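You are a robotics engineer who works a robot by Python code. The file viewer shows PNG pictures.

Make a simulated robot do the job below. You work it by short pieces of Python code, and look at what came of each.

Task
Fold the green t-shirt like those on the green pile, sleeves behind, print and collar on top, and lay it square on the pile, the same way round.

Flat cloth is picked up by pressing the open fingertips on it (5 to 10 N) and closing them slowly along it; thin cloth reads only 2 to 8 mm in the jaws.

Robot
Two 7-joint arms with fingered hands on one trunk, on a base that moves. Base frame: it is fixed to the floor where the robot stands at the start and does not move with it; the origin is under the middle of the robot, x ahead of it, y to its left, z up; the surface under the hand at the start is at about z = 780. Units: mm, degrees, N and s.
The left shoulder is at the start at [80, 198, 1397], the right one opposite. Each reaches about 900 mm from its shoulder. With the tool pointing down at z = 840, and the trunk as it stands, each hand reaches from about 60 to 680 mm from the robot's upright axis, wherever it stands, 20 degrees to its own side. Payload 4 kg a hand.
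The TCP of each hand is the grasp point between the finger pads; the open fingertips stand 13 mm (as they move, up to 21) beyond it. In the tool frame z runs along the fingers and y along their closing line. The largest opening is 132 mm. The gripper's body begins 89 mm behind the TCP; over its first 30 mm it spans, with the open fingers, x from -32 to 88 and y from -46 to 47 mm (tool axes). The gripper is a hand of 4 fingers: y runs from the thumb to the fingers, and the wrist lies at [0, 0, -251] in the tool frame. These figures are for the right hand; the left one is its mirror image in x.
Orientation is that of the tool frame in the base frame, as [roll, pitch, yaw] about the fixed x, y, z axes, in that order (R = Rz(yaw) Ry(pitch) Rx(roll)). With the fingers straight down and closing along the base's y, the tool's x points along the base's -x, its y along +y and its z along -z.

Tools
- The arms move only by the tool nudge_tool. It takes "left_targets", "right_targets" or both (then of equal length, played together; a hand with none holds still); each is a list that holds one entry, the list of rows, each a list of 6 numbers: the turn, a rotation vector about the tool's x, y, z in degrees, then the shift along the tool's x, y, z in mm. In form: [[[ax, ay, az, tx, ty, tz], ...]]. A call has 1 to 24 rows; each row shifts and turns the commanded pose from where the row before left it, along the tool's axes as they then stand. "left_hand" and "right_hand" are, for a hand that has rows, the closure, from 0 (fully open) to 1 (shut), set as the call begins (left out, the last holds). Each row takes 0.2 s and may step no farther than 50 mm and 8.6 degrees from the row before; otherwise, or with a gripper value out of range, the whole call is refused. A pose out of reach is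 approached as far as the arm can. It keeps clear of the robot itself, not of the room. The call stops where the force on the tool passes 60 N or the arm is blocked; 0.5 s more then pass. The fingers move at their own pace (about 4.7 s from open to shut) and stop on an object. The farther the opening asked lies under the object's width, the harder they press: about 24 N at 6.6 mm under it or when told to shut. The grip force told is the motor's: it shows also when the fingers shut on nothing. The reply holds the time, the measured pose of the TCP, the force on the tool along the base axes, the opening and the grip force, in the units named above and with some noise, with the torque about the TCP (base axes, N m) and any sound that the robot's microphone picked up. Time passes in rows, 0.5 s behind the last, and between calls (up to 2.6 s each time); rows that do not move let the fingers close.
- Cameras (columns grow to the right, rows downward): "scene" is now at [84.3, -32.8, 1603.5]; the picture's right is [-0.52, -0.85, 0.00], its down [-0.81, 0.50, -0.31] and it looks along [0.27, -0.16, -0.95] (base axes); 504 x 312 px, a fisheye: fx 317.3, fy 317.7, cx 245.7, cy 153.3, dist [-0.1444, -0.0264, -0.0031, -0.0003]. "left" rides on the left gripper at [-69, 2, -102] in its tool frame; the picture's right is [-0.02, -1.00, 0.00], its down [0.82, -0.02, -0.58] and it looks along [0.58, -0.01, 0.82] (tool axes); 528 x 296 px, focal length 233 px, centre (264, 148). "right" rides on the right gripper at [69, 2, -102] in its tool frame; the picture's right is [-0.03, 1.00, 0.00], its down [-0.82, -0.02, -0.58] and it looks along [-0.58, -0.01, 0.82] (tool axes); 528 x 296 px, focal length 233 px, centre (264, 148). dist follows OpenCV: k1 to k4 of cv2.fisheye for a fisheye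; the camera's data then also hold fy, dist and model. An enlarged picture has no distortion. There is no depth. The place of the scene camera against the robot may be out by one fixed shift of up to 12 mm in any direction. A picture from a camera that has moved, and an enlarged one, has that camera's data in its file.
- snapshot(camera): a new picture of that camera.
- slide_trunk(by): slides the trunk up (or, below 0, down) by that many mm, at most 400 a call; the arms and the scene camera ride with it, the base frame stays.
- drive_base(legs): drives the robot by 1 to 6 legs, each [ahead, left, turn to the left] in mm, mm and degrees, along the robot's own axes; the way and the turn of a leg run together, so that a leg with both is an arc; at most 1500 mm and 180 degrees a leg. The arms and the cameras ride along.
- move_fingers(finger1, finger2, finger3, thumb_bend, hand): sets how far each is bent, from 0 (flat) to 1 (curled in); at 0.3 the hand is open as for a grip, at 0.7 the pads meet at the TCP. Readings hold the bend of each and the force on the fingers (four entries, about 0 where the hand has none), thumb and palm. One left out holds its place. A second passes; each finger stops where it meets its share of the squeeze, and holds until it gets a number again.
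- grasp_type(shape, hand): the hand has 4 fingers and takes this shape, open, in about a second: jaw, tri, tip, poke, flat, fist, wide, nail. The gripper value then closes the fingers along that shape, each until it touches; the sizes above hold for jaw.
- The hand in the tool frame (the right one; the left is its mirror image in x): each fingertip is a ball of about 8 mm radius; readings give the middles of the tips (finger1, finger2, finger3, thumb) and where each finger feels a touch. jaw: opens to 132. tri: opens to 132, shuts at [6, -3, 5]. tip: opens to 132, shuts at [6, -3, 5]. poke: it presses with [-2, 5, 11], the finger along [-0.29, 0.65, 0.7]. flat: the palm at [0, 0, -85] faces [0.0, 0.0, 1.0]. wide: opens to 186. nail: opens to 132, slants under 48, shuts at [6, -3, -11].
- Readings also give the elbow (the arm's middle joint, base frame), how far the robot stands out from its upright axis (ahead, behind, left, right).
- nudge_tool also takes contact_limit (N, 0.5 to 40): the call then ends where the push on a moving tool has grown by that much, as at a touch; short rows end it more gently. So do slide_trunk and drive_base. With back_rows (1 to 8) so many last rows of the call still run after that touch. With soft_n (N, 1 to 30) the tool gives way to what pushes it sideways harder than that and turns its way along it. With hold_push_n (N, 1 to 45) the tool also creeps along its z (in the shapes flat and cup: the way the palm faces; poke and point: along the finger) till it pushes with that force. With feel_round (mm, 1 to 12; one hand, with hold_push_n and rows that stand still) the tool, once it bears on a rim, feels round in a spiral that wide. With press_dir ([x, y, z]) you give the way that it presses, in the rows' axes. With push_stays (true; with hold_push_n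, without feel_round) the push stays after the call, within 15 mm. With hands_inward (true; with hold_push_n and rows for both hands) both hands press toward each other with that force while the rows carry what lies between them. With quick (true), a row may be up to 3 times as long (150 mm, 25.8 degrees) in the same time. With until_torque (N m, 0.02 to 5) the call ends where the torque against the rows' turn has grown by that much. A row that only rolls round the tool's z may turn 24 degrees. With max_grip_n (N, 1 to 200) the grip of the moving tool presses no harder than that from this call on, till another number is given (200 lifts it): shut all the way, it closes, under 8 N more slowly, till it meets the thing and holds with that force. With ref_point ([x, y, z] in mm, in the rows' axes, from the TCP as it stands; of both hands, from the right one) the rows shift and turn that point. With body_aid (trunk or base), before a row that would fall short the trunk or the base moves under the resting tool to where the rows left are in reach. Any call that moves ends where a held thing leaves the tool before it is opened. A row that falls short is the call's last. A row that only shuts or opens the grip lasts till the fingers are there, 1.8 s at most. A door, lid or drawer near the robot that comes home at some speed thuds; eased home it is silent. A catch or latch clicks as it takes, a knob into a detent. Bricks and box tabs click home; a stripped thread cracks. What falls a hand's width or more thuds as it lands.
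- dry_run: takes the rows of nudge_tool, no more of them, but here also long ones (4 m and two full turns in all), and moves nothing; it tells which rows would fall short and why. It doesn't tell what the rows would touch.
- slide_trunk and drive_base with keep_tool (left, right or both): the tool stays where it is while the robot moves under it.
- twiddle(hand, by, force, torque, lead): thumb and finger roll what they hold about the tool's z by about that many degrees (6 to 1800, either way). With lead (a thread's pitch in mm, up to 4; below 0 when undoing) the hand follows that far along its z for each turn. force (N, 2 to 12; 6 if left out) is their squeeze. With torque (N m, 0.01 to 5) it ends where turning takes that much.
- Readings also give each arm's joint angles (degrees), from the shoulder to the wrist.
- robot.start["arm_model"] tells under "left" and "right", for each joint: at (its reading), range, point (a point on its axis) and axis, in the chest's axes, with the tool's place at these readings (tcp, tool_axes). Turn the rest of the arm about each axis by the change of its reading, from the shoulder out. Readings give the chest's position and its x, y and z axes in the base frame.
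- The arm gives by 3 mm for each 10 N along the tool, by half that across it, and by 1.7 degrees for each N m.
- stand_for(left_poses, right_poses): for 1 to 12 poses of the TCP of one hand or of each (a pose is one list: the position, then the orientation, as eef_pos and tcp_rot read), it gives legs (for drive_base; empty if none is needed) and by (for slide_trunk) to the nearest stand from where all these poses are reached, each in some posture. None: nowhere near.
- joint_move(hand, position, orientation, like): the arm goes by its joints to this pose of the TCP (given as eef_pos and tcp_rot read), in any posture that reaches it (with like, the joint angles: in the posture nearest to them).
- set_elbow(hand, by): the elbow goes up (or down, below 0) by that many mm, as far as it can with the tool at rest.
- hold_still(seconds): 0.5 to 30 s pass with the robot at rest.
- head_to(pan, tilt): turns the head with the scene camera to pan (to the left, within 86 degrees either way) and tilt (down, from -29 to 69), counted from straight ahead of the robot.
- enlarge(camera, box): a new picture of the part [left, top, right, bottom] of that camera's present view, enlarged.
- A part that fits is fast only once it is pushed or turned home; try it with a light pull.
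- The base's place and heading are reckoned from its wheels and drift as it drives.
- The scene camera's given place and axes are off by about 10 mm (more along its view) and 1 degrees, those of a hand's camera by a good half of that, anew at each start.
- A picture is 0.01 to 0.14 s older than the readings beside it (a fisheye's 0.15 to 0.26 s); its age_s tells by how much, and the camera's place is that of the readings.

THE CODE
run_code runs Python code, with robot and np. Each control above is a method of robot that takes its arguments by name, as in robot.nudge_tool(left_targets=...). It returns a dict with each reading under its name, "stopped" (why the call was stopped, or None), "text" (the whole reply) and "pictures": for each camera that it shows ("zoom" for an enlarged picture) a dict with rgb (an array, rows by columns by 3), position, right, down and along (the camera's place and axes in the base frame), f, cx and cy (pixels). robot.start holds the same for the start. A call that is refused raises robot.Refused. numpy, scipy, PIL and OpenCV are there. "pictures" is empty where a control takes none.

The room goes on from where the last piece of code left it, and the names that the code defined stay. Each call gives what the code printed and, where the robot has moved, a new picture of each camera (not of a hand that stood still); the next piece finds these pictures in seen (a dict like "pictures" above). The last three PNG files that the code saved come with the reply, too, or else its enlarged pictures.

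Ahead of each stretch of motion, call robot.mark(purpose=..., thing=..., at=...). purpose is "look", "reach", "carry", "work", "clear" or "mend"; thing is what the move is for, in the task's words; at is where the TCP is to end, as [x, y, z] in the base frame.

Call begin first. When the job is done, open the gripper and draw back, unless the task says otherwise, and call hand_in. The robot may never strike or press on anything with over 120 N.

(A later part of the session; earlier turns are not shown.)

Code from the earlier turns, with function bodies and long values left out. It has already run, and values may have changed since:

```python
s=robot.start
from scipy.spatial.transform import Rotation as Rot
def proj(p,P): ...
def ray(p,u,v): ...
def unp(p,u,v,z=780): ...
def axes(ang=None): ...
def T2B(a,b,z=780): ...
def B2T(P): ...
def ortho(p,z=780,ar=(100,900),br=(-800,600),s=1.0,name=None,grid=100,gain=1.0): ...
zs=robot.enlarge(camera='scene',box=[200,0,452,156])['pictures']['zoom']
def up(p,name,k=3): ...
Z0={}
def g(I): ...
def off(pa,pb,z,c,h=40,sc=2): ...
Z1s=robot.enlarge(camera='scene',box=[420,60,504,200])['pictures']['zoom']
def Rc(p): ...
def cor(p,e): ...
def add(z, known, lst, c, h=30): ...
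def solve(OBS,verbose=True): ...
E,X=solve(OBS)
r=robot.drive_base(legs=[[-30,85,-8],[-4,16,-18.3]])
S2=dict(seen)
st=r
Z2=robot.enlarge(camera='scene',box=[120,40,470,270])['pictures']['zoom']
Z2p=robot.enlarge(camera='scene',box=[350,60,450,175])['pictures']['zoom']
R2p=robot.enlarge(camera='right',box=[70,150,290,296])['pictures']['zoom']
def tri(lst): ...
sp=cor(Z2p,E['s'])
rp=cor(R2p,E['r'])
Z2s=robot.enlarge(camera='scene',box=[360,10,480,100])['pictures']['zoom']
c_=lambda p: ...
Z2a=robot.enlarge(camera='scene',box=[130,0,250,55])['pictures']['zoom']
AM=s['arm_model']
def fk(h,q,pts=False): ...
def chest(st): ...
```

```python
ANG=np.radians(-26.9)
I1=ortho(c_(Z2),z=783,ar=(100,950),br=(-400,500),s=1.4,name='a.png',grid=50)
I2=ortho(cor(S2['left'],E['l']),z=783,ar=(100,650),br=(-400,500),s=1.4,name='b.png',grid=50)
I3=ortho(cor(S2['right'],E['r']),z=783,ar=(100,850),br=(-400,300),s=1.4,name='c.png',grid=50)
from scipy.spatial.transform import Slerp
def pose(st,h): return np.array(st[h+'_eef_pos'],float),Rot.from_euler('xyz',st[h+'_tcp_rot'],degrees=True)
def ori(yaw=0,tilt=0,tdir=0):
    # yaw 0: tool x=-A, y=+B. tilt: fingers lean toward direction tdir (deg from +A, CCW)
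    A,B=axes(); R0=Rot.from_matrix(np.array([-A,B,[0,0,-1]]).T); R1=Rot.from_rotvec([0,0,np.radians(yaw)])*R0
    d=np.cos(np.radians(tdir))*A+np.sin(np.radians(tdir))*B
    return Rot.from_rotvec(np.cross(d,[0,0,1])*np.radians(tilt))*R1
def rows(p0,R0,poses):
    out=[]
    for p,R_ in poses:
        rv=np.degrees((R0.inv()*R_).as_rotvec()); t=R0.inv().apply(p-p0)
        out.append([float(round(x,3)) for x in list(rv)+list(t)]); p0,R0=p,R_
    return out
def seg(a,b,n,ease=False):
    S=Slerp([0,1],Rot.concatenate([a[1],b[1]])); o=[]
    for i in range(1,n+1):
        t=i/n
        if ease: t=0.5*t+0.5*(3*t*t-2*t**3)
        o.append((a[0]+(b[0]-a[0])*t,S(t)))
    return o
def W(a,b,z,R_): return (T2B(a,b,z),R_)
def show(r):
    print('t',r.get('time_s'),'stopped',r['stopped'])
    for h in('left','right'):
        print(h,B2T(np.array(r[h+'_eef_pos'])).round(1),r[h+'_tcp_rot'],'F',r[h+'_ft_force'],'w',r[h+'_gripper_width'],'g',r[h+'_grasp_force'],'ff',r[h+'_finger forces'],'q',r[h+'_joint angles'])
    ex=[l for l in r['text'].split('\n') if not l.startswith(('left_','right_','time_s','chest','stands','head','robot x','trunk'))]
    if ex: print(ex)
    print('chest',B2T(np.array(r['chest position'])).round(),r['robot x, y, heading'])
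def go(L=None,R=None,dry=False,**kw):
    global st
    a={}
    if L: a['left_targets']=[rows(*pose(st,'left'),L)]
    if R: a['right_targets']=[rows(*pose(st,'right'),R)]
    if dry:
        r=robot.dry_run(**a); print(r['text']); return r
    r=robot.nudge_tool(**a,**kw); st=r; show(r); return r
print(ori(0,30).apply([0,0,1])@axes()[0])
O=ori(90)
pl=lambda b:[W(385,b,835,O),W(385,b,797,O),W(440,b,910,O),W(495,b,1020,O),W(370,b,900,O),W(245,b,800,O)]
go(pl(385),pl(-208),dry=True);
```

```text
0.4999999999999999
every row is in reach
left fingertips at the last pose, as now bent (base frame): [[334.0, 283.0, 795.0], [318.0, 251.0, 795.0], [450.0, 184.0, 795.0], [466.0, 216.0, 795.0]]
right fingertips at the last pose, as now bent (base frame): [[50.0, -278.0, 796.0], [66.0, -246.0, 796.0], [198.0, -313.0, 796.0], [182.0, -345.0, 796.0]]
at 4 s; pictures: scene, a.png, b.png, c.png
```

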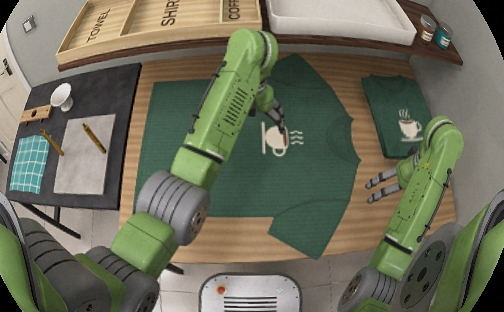

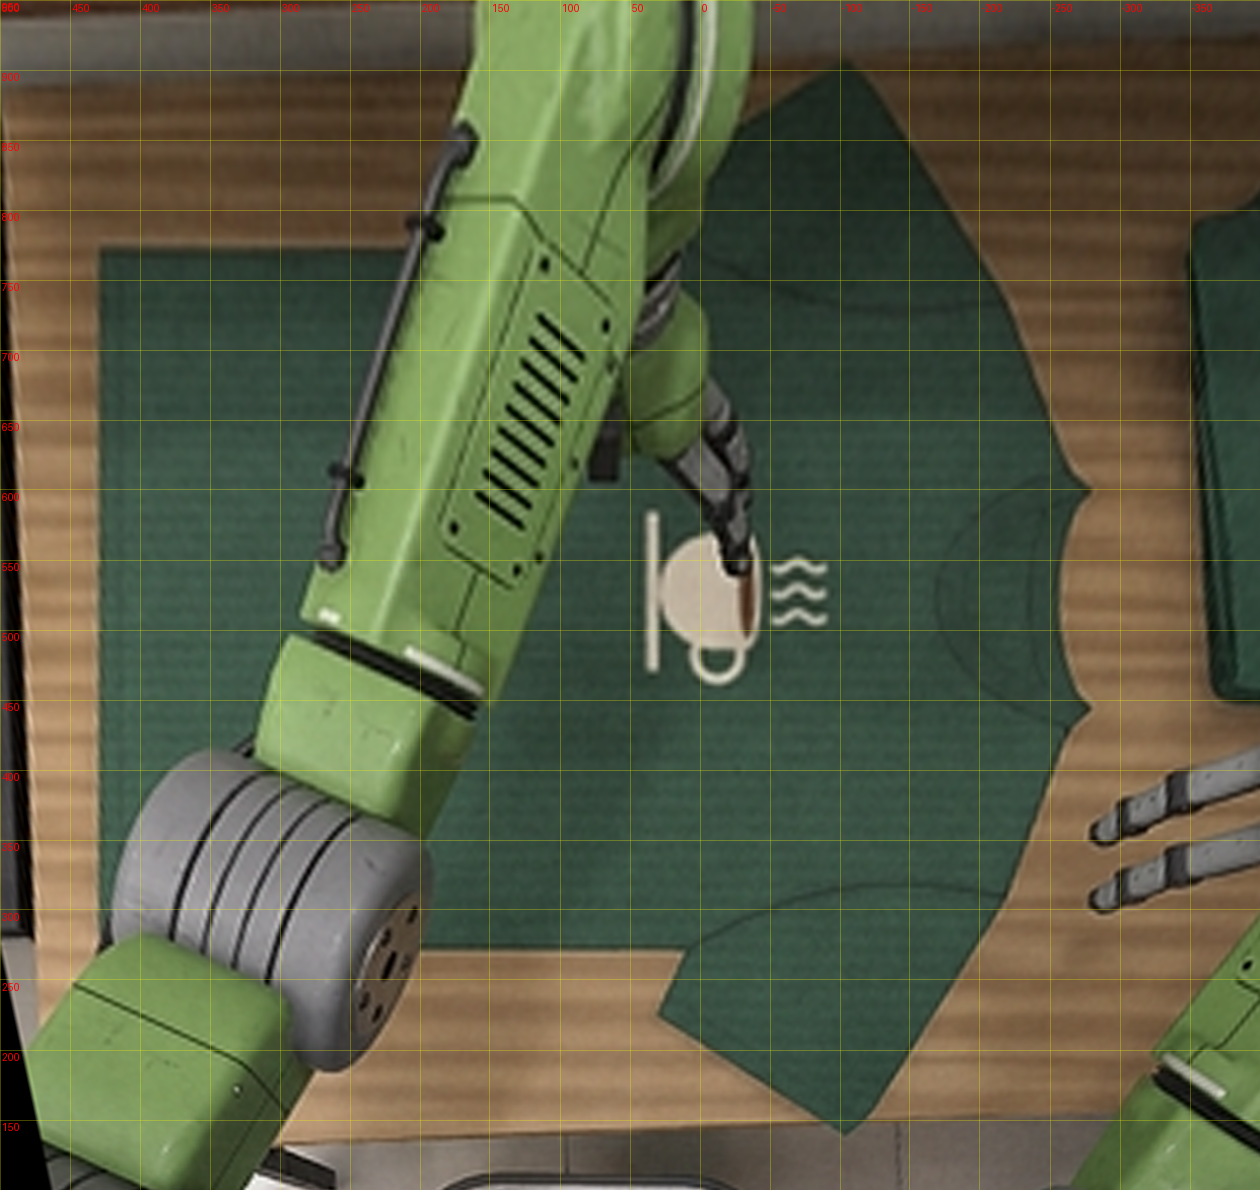

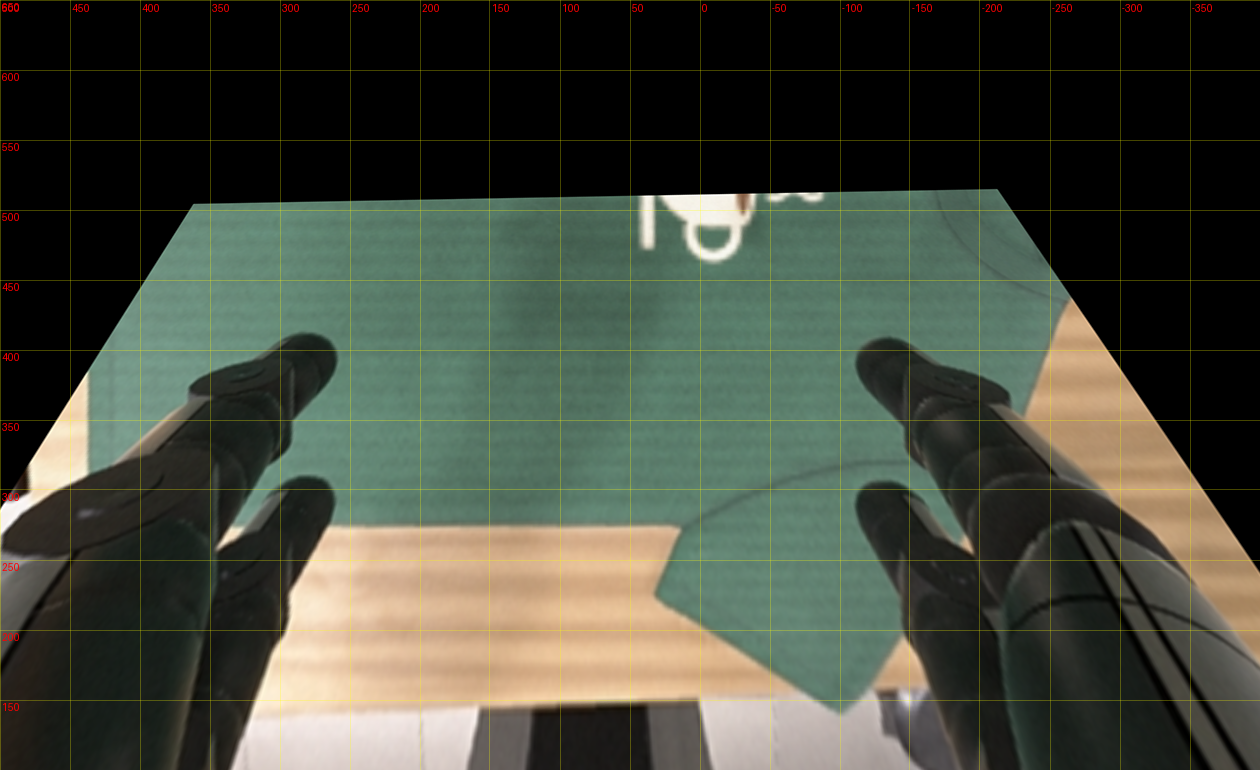

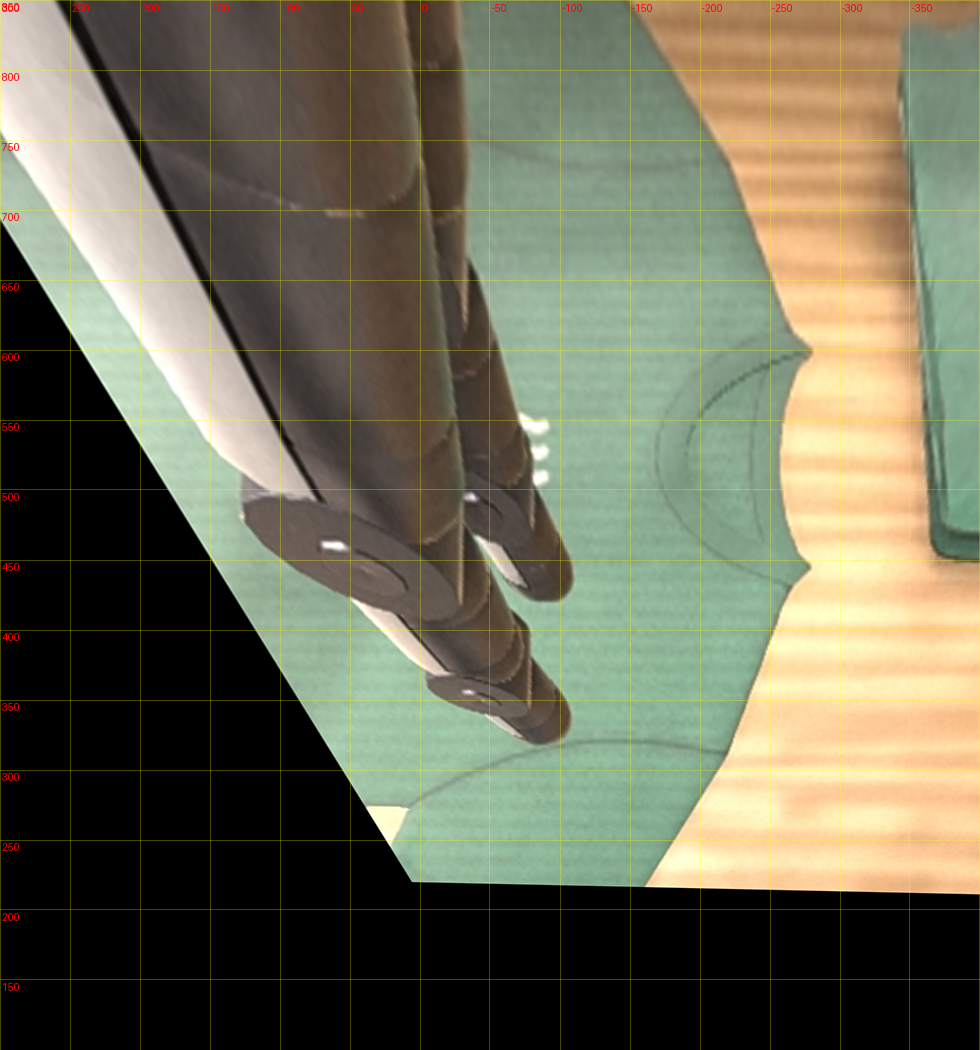

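```python
def bez(a,m,b,n):
    S=Slerp([0,1],Rot.concatenate([a[1],b[1]])); o=[]
    for i in range(1,n+1):
        t=i/n; u=0.6*t+0.4*(3*t*t-2*t**3)
        o.append(((1-u)**2*a[0]+2*u*(1-u)*m+u*u*b[0],S(min(1,t*n/(n-1)))))
    return o
robot.mark(purpose='reach',thing='green t-shirt',at=T2B(383,400,803).round().tolist())
L=bez(pose(st,'left'),T2B(383,390,930),W(383,400,820,O),14)
Rr=bez(pose(st,'right'),T2B(375,-205,930),W(383,-200,820,O),14)
r=go(L,Rr,left_hand=0.38,right_hand=0.38)
print(r['left_fingertips'],r['right_fingertips'])
```

```text
t 8.1 stopped None
left [381.9 400.8 820.3] [-179.8, -0.2, -117.0] F [1.1, -0.3, -2.2] w 80.4 g 0.1 ff [0.0, 0.1, 0.0, 0.0, 0.1, 0.1] q [19.2, -6.6, 29.9, 70.1, 142.6, 114.1, -56.7]
right [ 382.3 -199.7  820.8] [-180.0, -0.1, -116.9] F [-0.8, 0.6, 0.6] w 81.3 g 0.1 ff [0.1, 0.0, 0.1, 0.1, 0.1, 0.1] q [12.0, -14.0, 43.0, 61.9, 144.1, 110.5, -48.0]
["left joints allow a turn about the tool's z of: [120.0, -230.0]", "right joints allow a turn about the tool's z of: [220.0, -130.0]"]
chest [ -65.   79. 1397.] [-26.4, 97.8, -26.9]
[[-17.6, 48.4, 5.3], [18.2, 48.1, 4.7], [18.0, -47.5, 5.6], [-17.9, -49.1, 4.8]] [[18.1, 48.1, 5.5], [-17.8, 47.5, 6.2], [-18.2, -47.9, 4.4], [17.8, -47.8, 4.7]]
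at 8 s; pictures: scene, right, left
```

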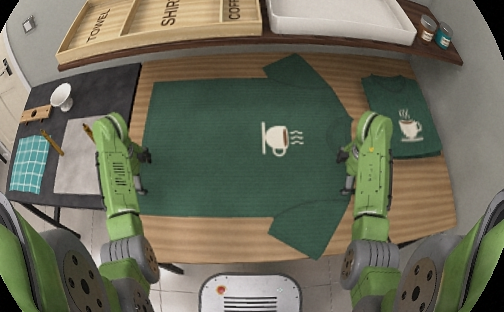

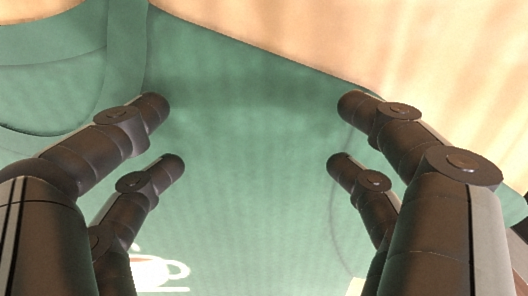

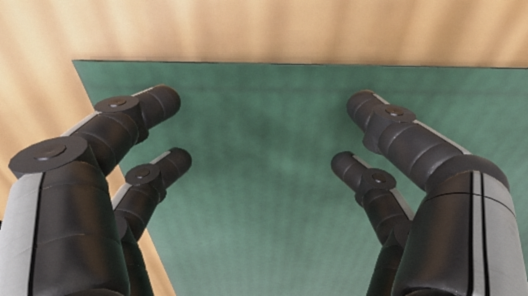

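```python
robot.mark(purpose='reach',thing='green t-shirt',at=T2B(383,400,795).round().tolist())
r=go(seg(pose(st,'left'),W(383,400,792,O),5),seg(pose(st,'right'),W(383,-200,792,O),5),contact_limit=6)
```

```text
t 10.0 stopped stopped in row 5 (left hand): the force on the tool changed by as much as was asked; the commanded pose now lies on the row's line, as far along as the tool got
left [382.6 400.4 796.4] [180.0, 0.2, -117.0] F [-0.4, 0.9, -0.5] w 81.6 g 0.0 ff [0.1, 0.1, 0.0, 0.0, 0.0, 0.0] q [18.8, -4.5, 26.4, 67.6, 144.9, 108.6, -53.5]
right [ 382.6 -199.7  796.3] [179.9, -0.1, -116.9] F [-0.3, 1.0, 1.1] w 81.6 g 0.2 ff [0.0, 0.0, 0.1, 0.0, 0.0, 0.0] q [12.0, -11.7, 39.1, 59.8, 146.7, 105.3, -45.5]
["left joints allow a turn about the tool's z of: [120.0, -220.0]", "right joints allow a turn about the tool's z of: [220.0, -130.0]", "stopped in row 5 (left hand): the force on the tool changed by as much as was asked; the commanded pose now lies on the row's line, as far along as the tool got"]
chest [ -65.   79. 1397.] [-26.4, 97.8, -26.9]
at 10 s; pictures: scene, right, left
```

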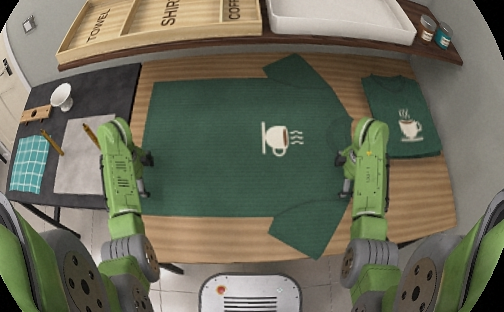

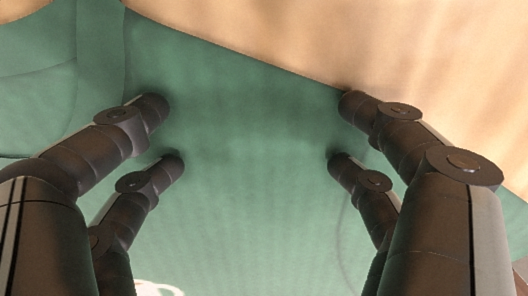

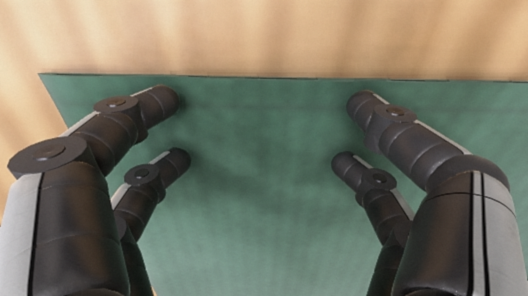

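```python
def still(n,hands=('left','right'),**kw):
    global st
    a={h+'_targets':[[[0]*6]*n] for h in hands}
    r=robot.nudge_tool(**a,**kw); st=r; show(r); return r
robot.mark(purpose='work',thing='green t-shirt',at=T2B(383,400,794).round().tolist())
r=still(5,hold_push_n=8)
if min(r['left_ft_force'][2],r['right_ft_force'][2])>5:
    r=still(14,hold_push_n=8,left_hand=1,right_hand=1)
    print(r['left_fingertips'],r['right_fingertips'])
```

```text
t 11.5 stopped None
left [382.9 400.6 795.6] [-179.9, 0.2, -117.0] F [-1.1, -0.3, 7.2] w 81.9 g 0.1 ff [0.1, 0.0, 0.0, 0.0, 0.0, 0.0] q [18.8, -4.0, 26.1, 67.1, 145.3, 108.0, -53.2]
right [ 383.  -199.7  794.9] [-180.0, 0.1, -116.9] F [-1.7, 1.7, 8.0] w 81.9 g 0.0 ff [0.1, 0.1, 0.0, 0.0, 0.0, 0.1] q [12.0, -11.0, 38.5, 59.2, 147.0, 104.9, -45.3]
["left joints allow a turn about the tool's z of: [120.0, -220.0]", "right joints allow a turn about the tool's z of: [220.0, -130.0]"]
chest [ -67.   78. 1397.] [-26.4, 97.8, -26.9]
t 19.1 stopped None
left [384.  400.9 795.2] [180.0, 0.0, -116.6] F [-1.7, -0.8, 7.8] w 0.3 g 24.1 ff [0.0, 0.1, 0.1, 0.1, 0.0, 0.0] q [18.9, -3.6, 25.9, 66.7, 145.4, 108.1, -53.0]
right [ 383.6 -200.1  794.6] [-179.8, 0.0, -116.9] F [-0.1, 1.6, 8.1] w 5.4 g 23.9 ff [0.0, 0.1, 0.1, 0.0, 0.0, 0.0] q [12.0, -11.0, 38.4, 59.3, 147.2, 104.6, -45.2]
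["left joints allow a turn about the tool's z of: [120.0, -220.0]", "right joints allow a turn about the tool's z of: [220.0, -130.0]"]
chest [ -67.   78. 1397.] [-26.4, 97.8, -26.9]
[[-17.6, 13.7, 4.2], [18.1, 10.4, 5.5], [18.2, -7.2, 4.8], [-19.2, -3.2, 5.2]] [[18.1, 11.7, 4.5], [-17.9, 10.0, 4.6], [-18.4, -8.4, 4.5], [18.1, -7.1, 3.6]]
at 19 s; pictures: scene, right, left
```

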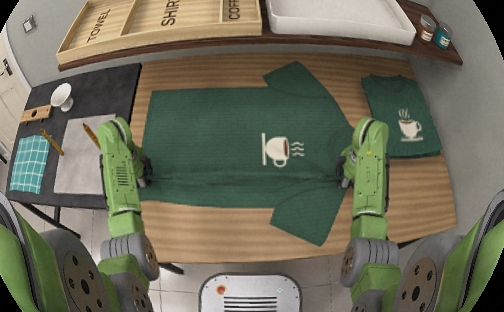

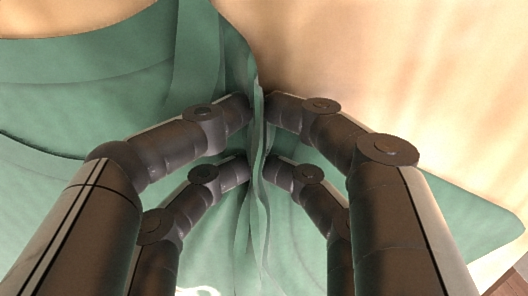

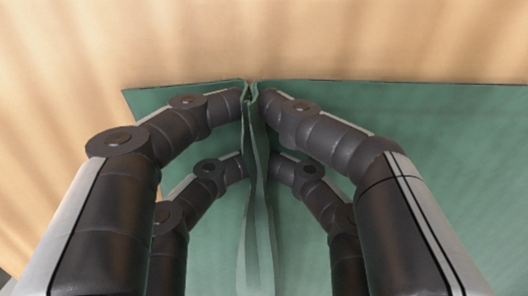

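```python
zl=robot.enlarge(camera='left',box=[180,50,330,180])['pictures']['zoom']
robot.mark(purpose='work',thing='green t-shirt',at=T2B(490,402,1015).round().tolist())
L=bez(pose(st,'left'),T2B(410,402,920),W(490,402,1015,O),12)
Rr=bez(pose(st,'right'),T2B(410,-202,920),W(490,-202,1015,O),12)
r=go(L,Rr)
z=robot.enlarge(camera='scene',box=[110,40,400,270])['pictures']['zoom']; up(z,'a.png',2); up(zl,'b.png',2)
```

```text
t 22.0 stopped None
left [ 489.8  400.5 1009.8] [179.8, 0.2, -117.0] F [-2.0, 0.0, -3.7] w 0.3 g 24.4 ff [0.1, 0.1, 0.0, 0.0, 0.0, 0.0] q [14.9, 10.5, 49.5, 52.6, 119.9, 147.6, -74.7]
right [ 490.2 -200.8 1010.9] [179.8, -0.1, -116.9] F [0.2, 1.5, -0.1] w 5.1 g 23.5 ff [0.0, 0.0, 0.0, 0.1, 0.1, 0.0] q [9.4, 5.4, 60.3, 44.3, 124.3, 142.1, -65.3]
["left joints allow a turn about the tool's z of: [110.0, -260.0]", "right joints allow a turn about the tool's z of: [250.0, -120.0]"]
chest [ -64.   79. 1397.] [-26.4, 97.8, -26.9]
at 23 s; pictures: scene, right, left, a.png, b.png
```

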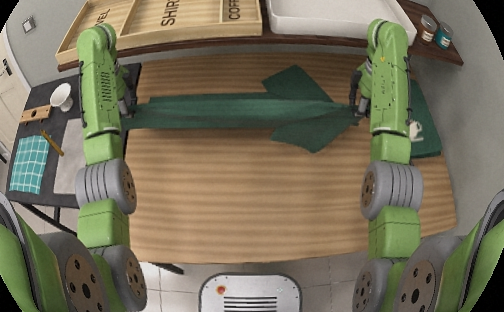

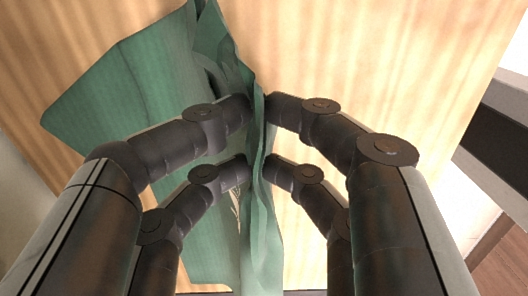

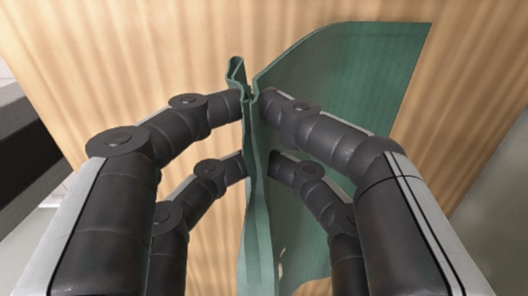

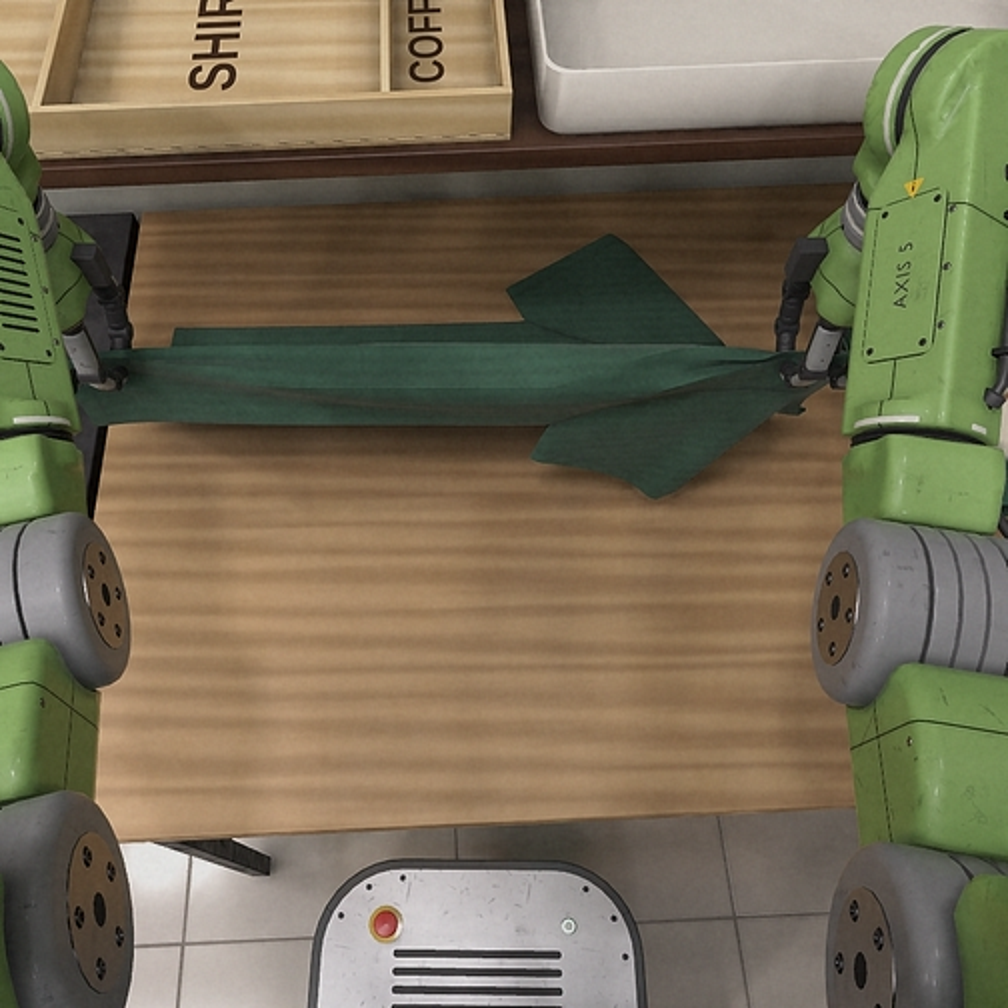

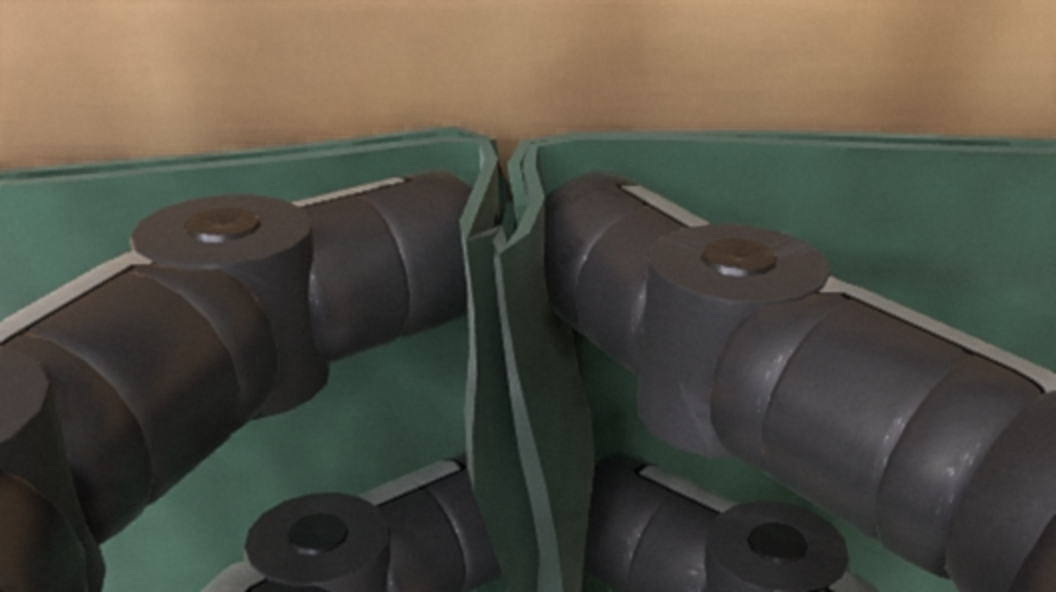

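```python
zc=c_(z)
for nm,(u,v) in {'tip':(655,497),'in':(532,458),'hemflap':(300,422),'faredge':(175,328),'fartip':(612,235)}.items():
    print(nm,[B2T(unp(zc,u/2,v/2,zz_)).round().tolist() for zz_ in (783,820,860,900)])
up(robot.enlarge(camera='left',box=[170,150,370,296])['pictures']['zoom'],'a.png',2)
up(robot.enlarge(camera='right',box=[130,0,330,150])['pictures']['zoom'],'b.png',2)
up(robot.enlarge(camera='left',box=[170,0,440,160])['pictures']['zoom'],'c.png',2)
```

```text
tip [[471.0, -116.0, 783.0], [452.0, -108.0, 820.0], [432.0, -99.0, 860.0], [412.0, -89.0, 900.0]]
in [[520.0, 13.0, 783.0], [499.0, 16.0, 820.0], [476.0, 19.0, 860.0], [454.0, 22.0, 900.0]]
hemflap [[568.0, 271.0, 783.0], [545.0, 263.0, 820.0], [520.0, 254.0, 860.0], [496.0, 245.0, 900.0]]
faredge [[701.0, 430.0, 783.0], [672.0, 415.0, 820.0], [641.0, 399.0, 860.0], [610.0, 383.0, 900.0]]
fartip [[839.0, -99.0, 783.0], [805.0, -92.0, 820.0], [767.0, -83.0, 860.0], [730.0, -75.0, 900.0]]
at 23 s; pictures: a.png, b.png, c.png
```

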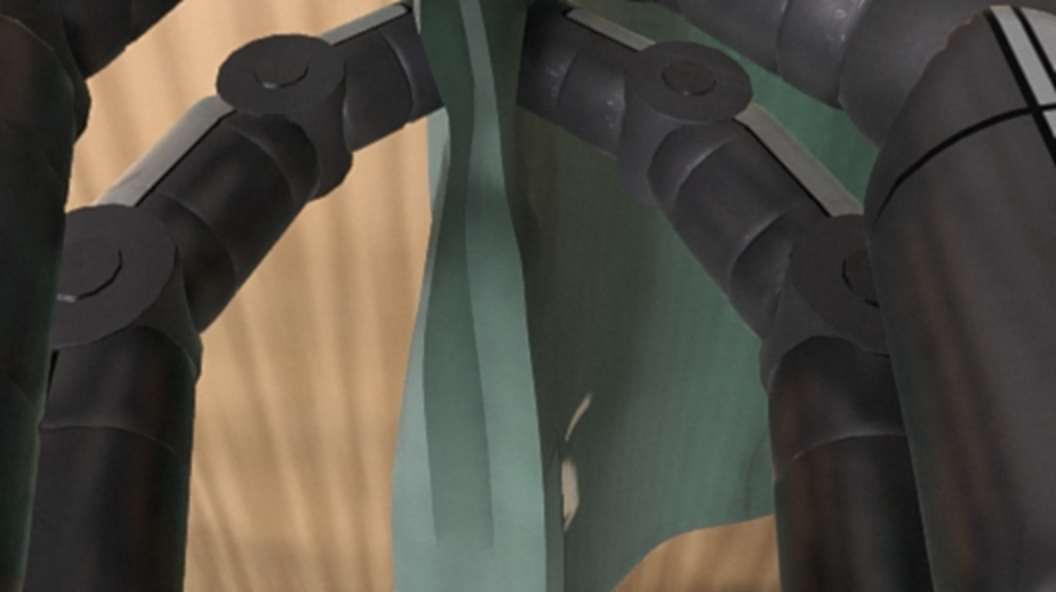

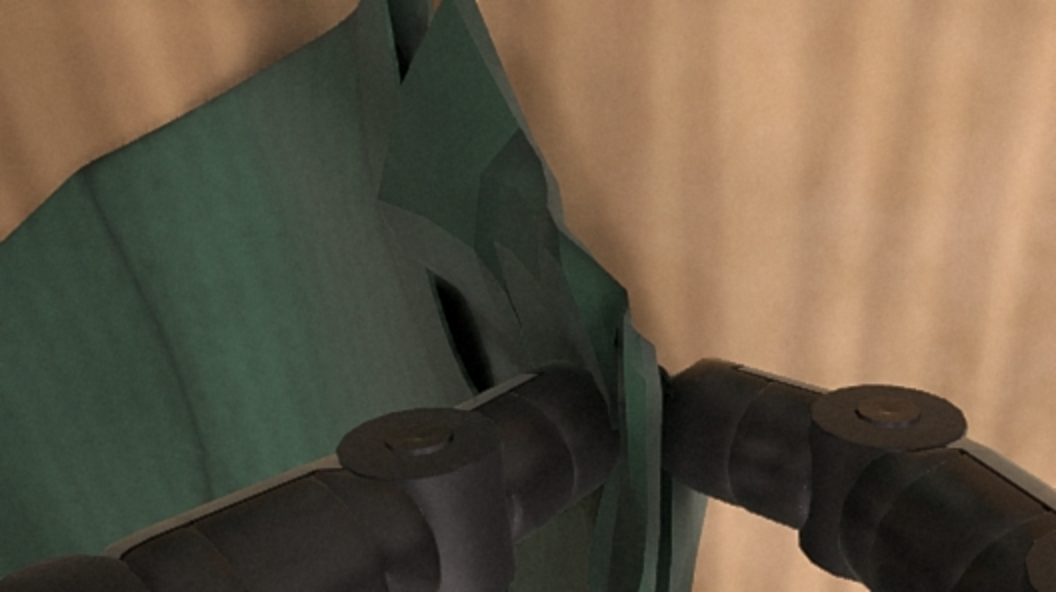

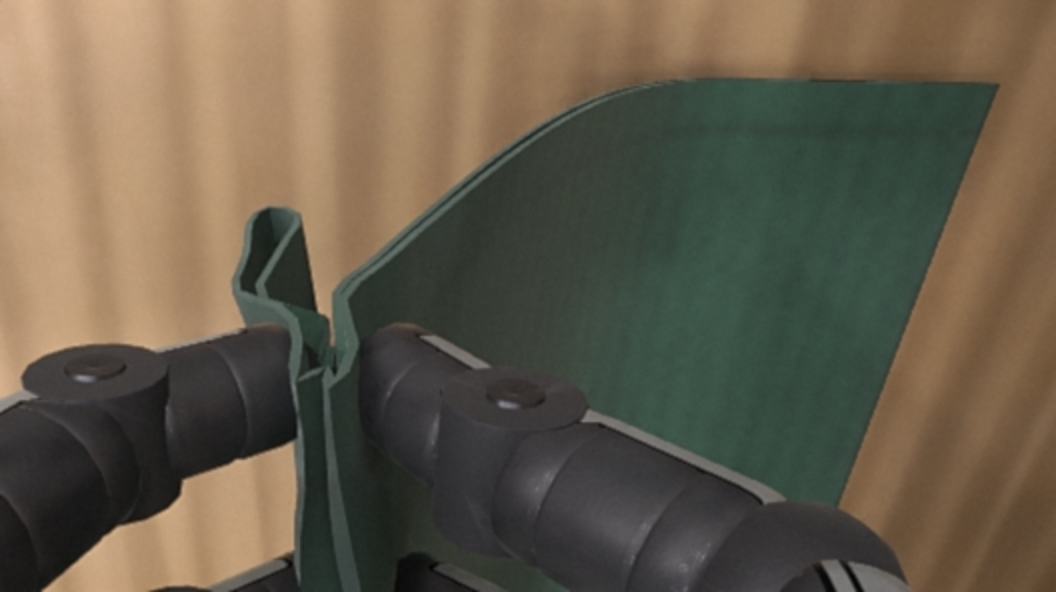

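```python
from scipy.interpolate import PchipInterpolator
def path(p0,wps,n,ease=0.4):
    # smooth path through waypoints (poses), n rows, by arc length
    P=np.array([p0[0]]+[w[0] for w in wps]); Rs=Rot.concatenate([p0[1]]+[w[1] for w in wps])
    return P,Rs
def paths(starts,wpss,n,ease=0.4):
    Ps=[np.array([p0[0]]+[w[0] for w in wps]) for p0,wps in zip(starts,wpss)]
    Rs=[Rot.concatenate([p0[1]]+[w[1] for w in wps]) for p0,wps in zip(starts,wpss)]
    d=np.max([np.linalg.norm(np.diff(P,axis=0),axis=1) for P in Ps]+[np.degrees((R_[:-1].inv()*R_[1:]).magnitude())*5 for R_ in Rs],axis=0)
    sN=np.concatenate([[0],np.cumsum(d)]);sN/=sN[-1]
    t=np.arange(1,n+1)/n; u=np.clip((1-ease)*t+ease*(3*t*t-2*t**3),0,1)
    return [[(p,R_[i]) for i,p in enumerate(PchipInterpolator(sN,P)(u))] for P,R_ in [(P,Slerp(sN,R0)(u)) for P,R0 in zip(Ps,Rs)]]
def go2(wl,wr,n,ease=0.4,**kw):
    L,Rr=paths([pose(st,'left'),pose(st,'right')],[wl,wr],n,ease); return go(L,Rr,**kw)
robot.mark(purpose='work',thing='green t-shirt',at=T2B(238,401,804).round().tolist())
pl=lambda b:[W(445,b,998,O),W(330,b,872,O),W(265,b,818,O),W(238,b,804,O)]
r=go2(pl(401.5),pl(-201.5),20)
z=robot.enlarge(camera='scene',box=[110,60,400,290])['pictures']['zoom']; up(z,'a.png',2)
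```

```text
t 28.0 stopped None
left [237.1 402.  804.2] [179.9, 0.2, -117.0] F [0.3, -1.1, -1.5] w 0.3 g 24.0 ff [0.0, 0.0, 0.0, 0.1, 0.1, 0.1] q [29.5, -32.0, 33.2, 89.6, 144.0, 110.6, -65.2]
right [ 237.1 -202.   804.5] [179.9, -0.1, -116.9] F [0.4, 1.4, 0.2] w 5.1 g 24.4 ff [0.0, 0.1, 0.0, 0.0, 0.1, 0.0] q [19.8, -40.9, 44.5, 83.9, 146.2, 106.2, -53.8]
["left joints allow a turn about the tool's z of: [110.0, -240.0]", "right joints allow a turn about the tool's z of: [230.0, -20.0]"]
chest [ -67.   79. 1397.] [-26.4, 97.8, -26.9]
at 29 s; pictures: scene, right, left, a.png
```

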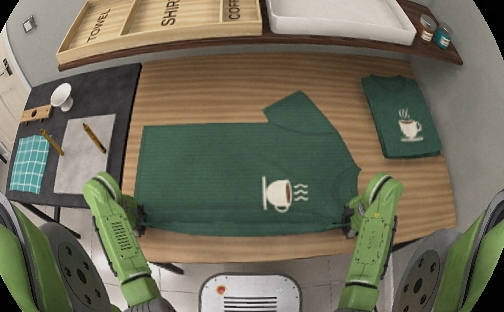

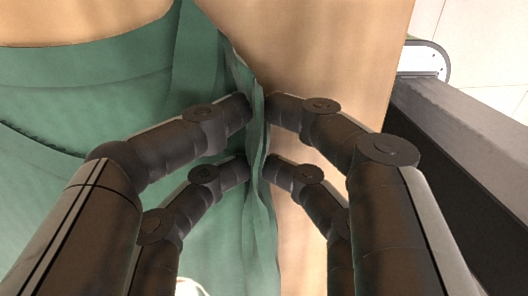

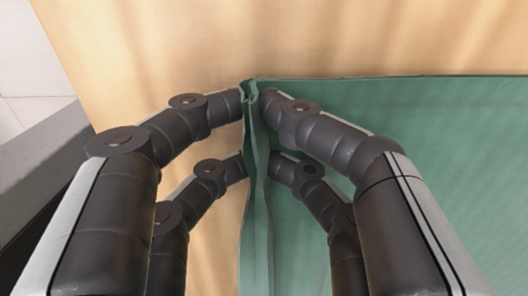

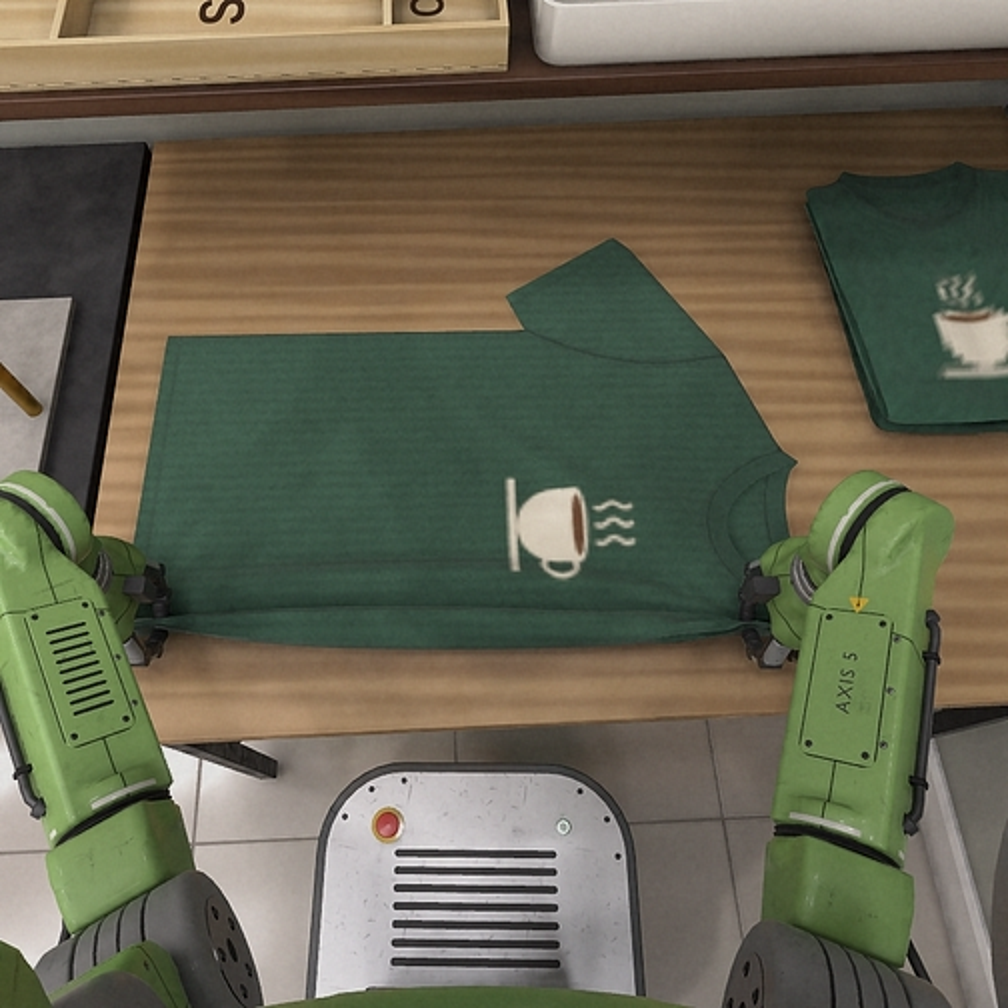

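```python
robot.mark(purpose='clear',thing='green t-shirt',at=T2B(205,401,850).round().tolist())
def rel(h,b):
    a=pose(st,h); m=W(208,b,807,O)
    return seg(a,m,11)+seg(m,W(205,b,860,O),4)
r=go(rel('left',401.5),rel('right',-201.5),left_hand=0.38,right_hand=0.38)
z=robot.enlarge(camera='scene',box=[110,60,400,290])['pictures']['zoom']; up(z,'a.png',2)
ortho(c_(z),z=785,ar=(100,800),br=(-400,500),s=1.4,name='b.png',grid=50);
```

```text
t 32.2 stopped stopped in row 11 (right hand): the arm was blocked (arm near the robot's body); the commanded pose is now the measured one
left [213.2 402.3 806.4] [179.8, -0.3, -117.0] F [-0.8, 0.7, -2.8] w 82.5 g 0.0 ff [0.1, 0.0, 0.0, 0.0, 0.0, 0.0] q [32.8, -37.4, 36.8, 91.1, 144.4, 110.6, -68.5]
right [ 213.6 -202.1  805.5] [179.8, -0.1, -116.9] F [0.2, 0.7, 0.3] w 82.5 g 0.2 ff [0.0, 0.0, 0.0, 0.0, 0.1, 0.1] q [22.0, -42.9, 40.3, 91.1, 145.5, 107.6, -56.6]
["left joints allow a turn about the tool's z of: [90.0, -240.0]", "right joints allow a turn about the tool's z of: [230.0, 0.0]", 'stops so far: 1', "stopped in row 11 (right hand): the arm was blocked (arm near the robot's body); the commanded pose is now the measured one"]
chest [ -67.   79. 1393.] [-26.4, 97.8, -26.9]
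at 32 s; pictures: scene, right, left, a.png, b.png
```

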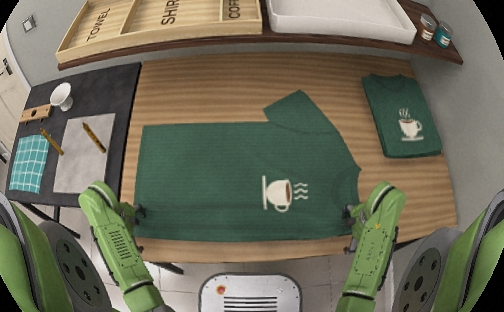

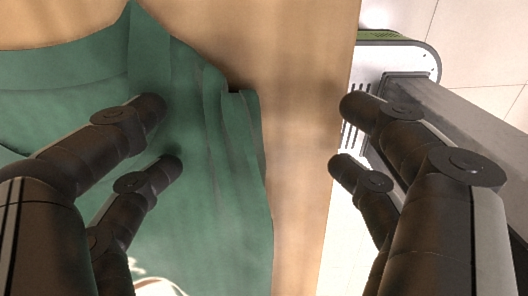

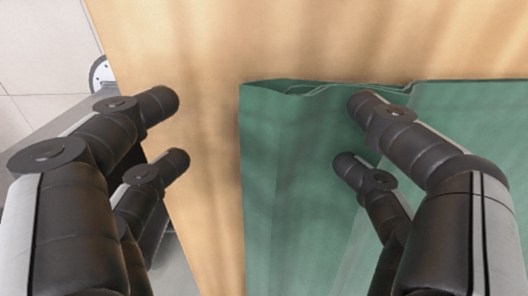

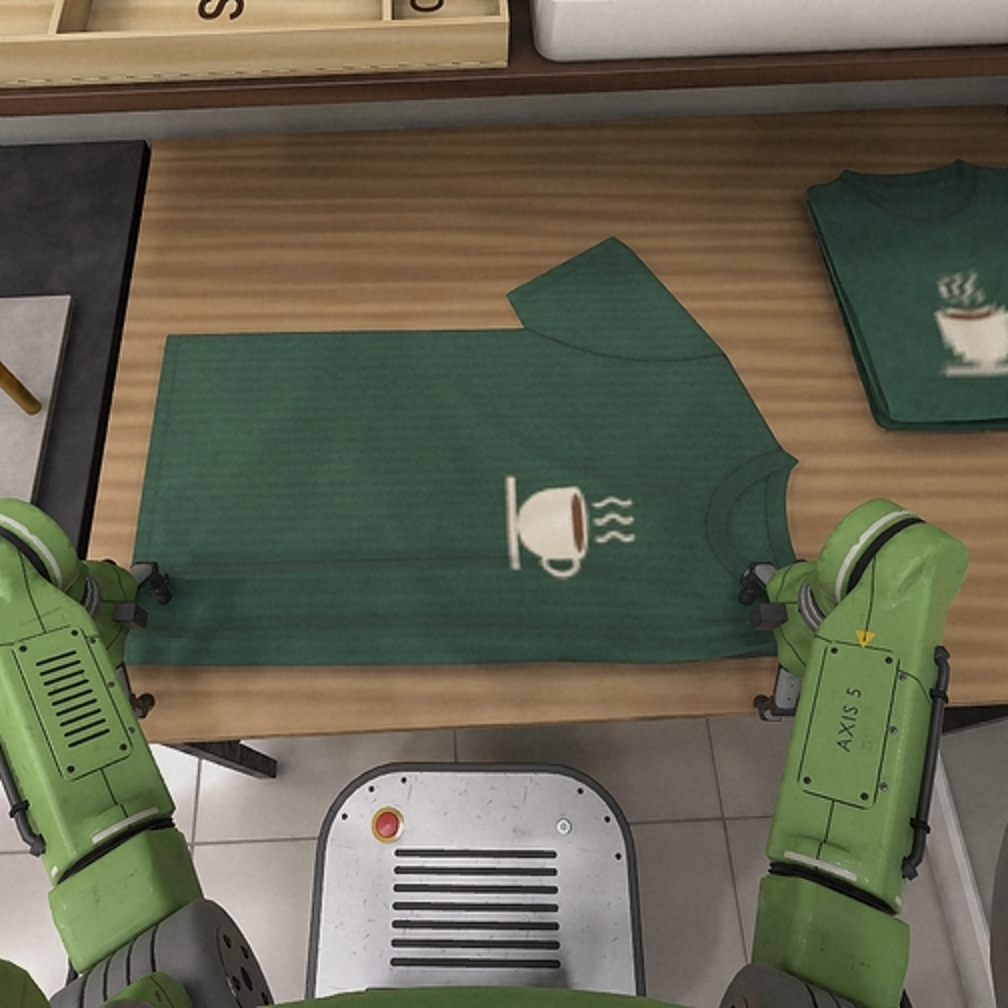

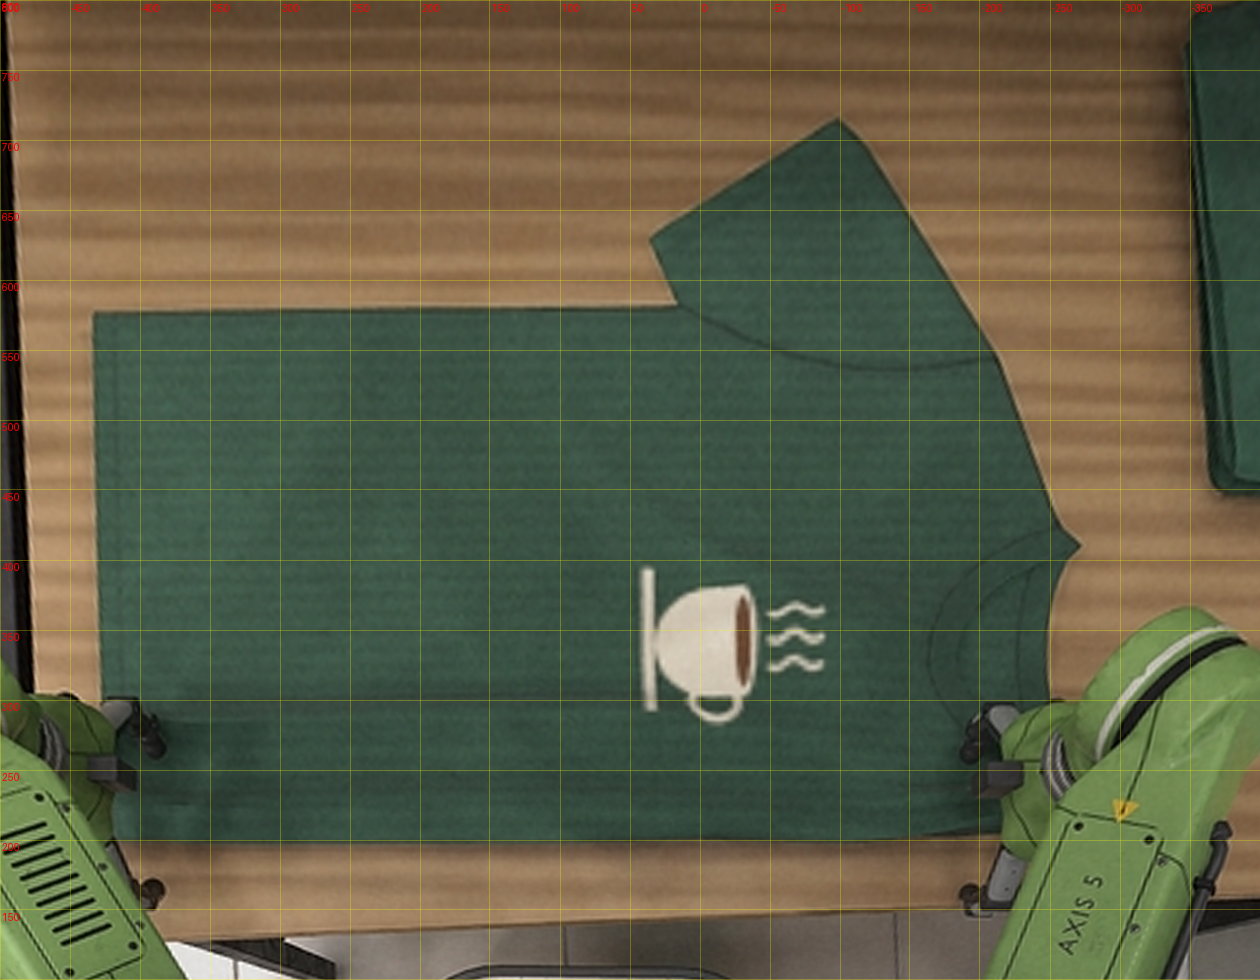

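```python
robot.mark(purpose='reach',thing='green t-shirt',at=T2B(478,400,796).round().tolist())
pl=lambda b0,b:[W(235,b0,845,O),W(350,(b+b0)/2,865,O),W(465,b,838,O),W(478,b,799,O)]
r=go2(pl(402,400),pl(-202,-194),14,ease=0.7)
lf=lambda b:[W(425,b,825,O),W(335,b,915,O),W(245,b,1000,O),W(275,b,985,O),W(372,b,858,O),W(435,b,806,O)]
go(lf(400),lf(-194),dry=True);
```

```text
t 35.6 stopped None
left [478.1 400.2 799.2] [-179.8, -0.3, -116.9] F [-0.9, 0.9, -0.6] w 82.5 g 0.1 ff [0.1, 0.0, 0.0, 0.1, 0.0, 0.0] q [15.5, 17.2, 19.2, 47.8, 149.0, 101.1, -46.6]
right [ 478.  -194.2  799.5] [-180.0, -0.1, -116.9] F [0.1, 0.8, 0.7] w 82.5 g 0.0 ff [0.0, 0.0, 0.0, 0.0, 0.0, 0.0] q [8.9, 14.4, 21.2, 49.3, 148.1, 102.2, -40.9]
["left joints allow a turn about the tool's z of: [130.0, -220.0]", "right joints allow a turn about the tool's z of: [210.0, -130.0]", 'stops so far: 1']
chest [ -64.   79. 1393.] [-26.4, 97.8, -26.9]
left hand would fall short: row 3 (row 3: the arm would meet the robot's body; short by 19.0 mm and 0.0 degrees; another posture of the arm reaches the last pose; with body_aid the robot looks for a place from which the rows are in reach)
right hand would fall short: row 3, 4 (row 3: the arm would meet the robot's body; short by 31.0 mm and 0.0 degrees; another posture of the arm reaches the last pose; with body_aid the robot looks for a place from which the rows are in reach)
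left fingertips at the last pose, as now bent (base frame): [[533.0, 198.0, 802.0], [517.0, 166.0, 801.0], [604.0, 121.0, 801.0], [621.0, 154.0, 801.0]]
right fingertips at the last pose, as now bent (base frame): [[248.0, -363.0, 801.0], [264.0, -331.0, 801.0], [352.0, -375.0, 801.0], [336.0, -408.0, 801.0]]
at 36 s; pictures: scene, right, left
```

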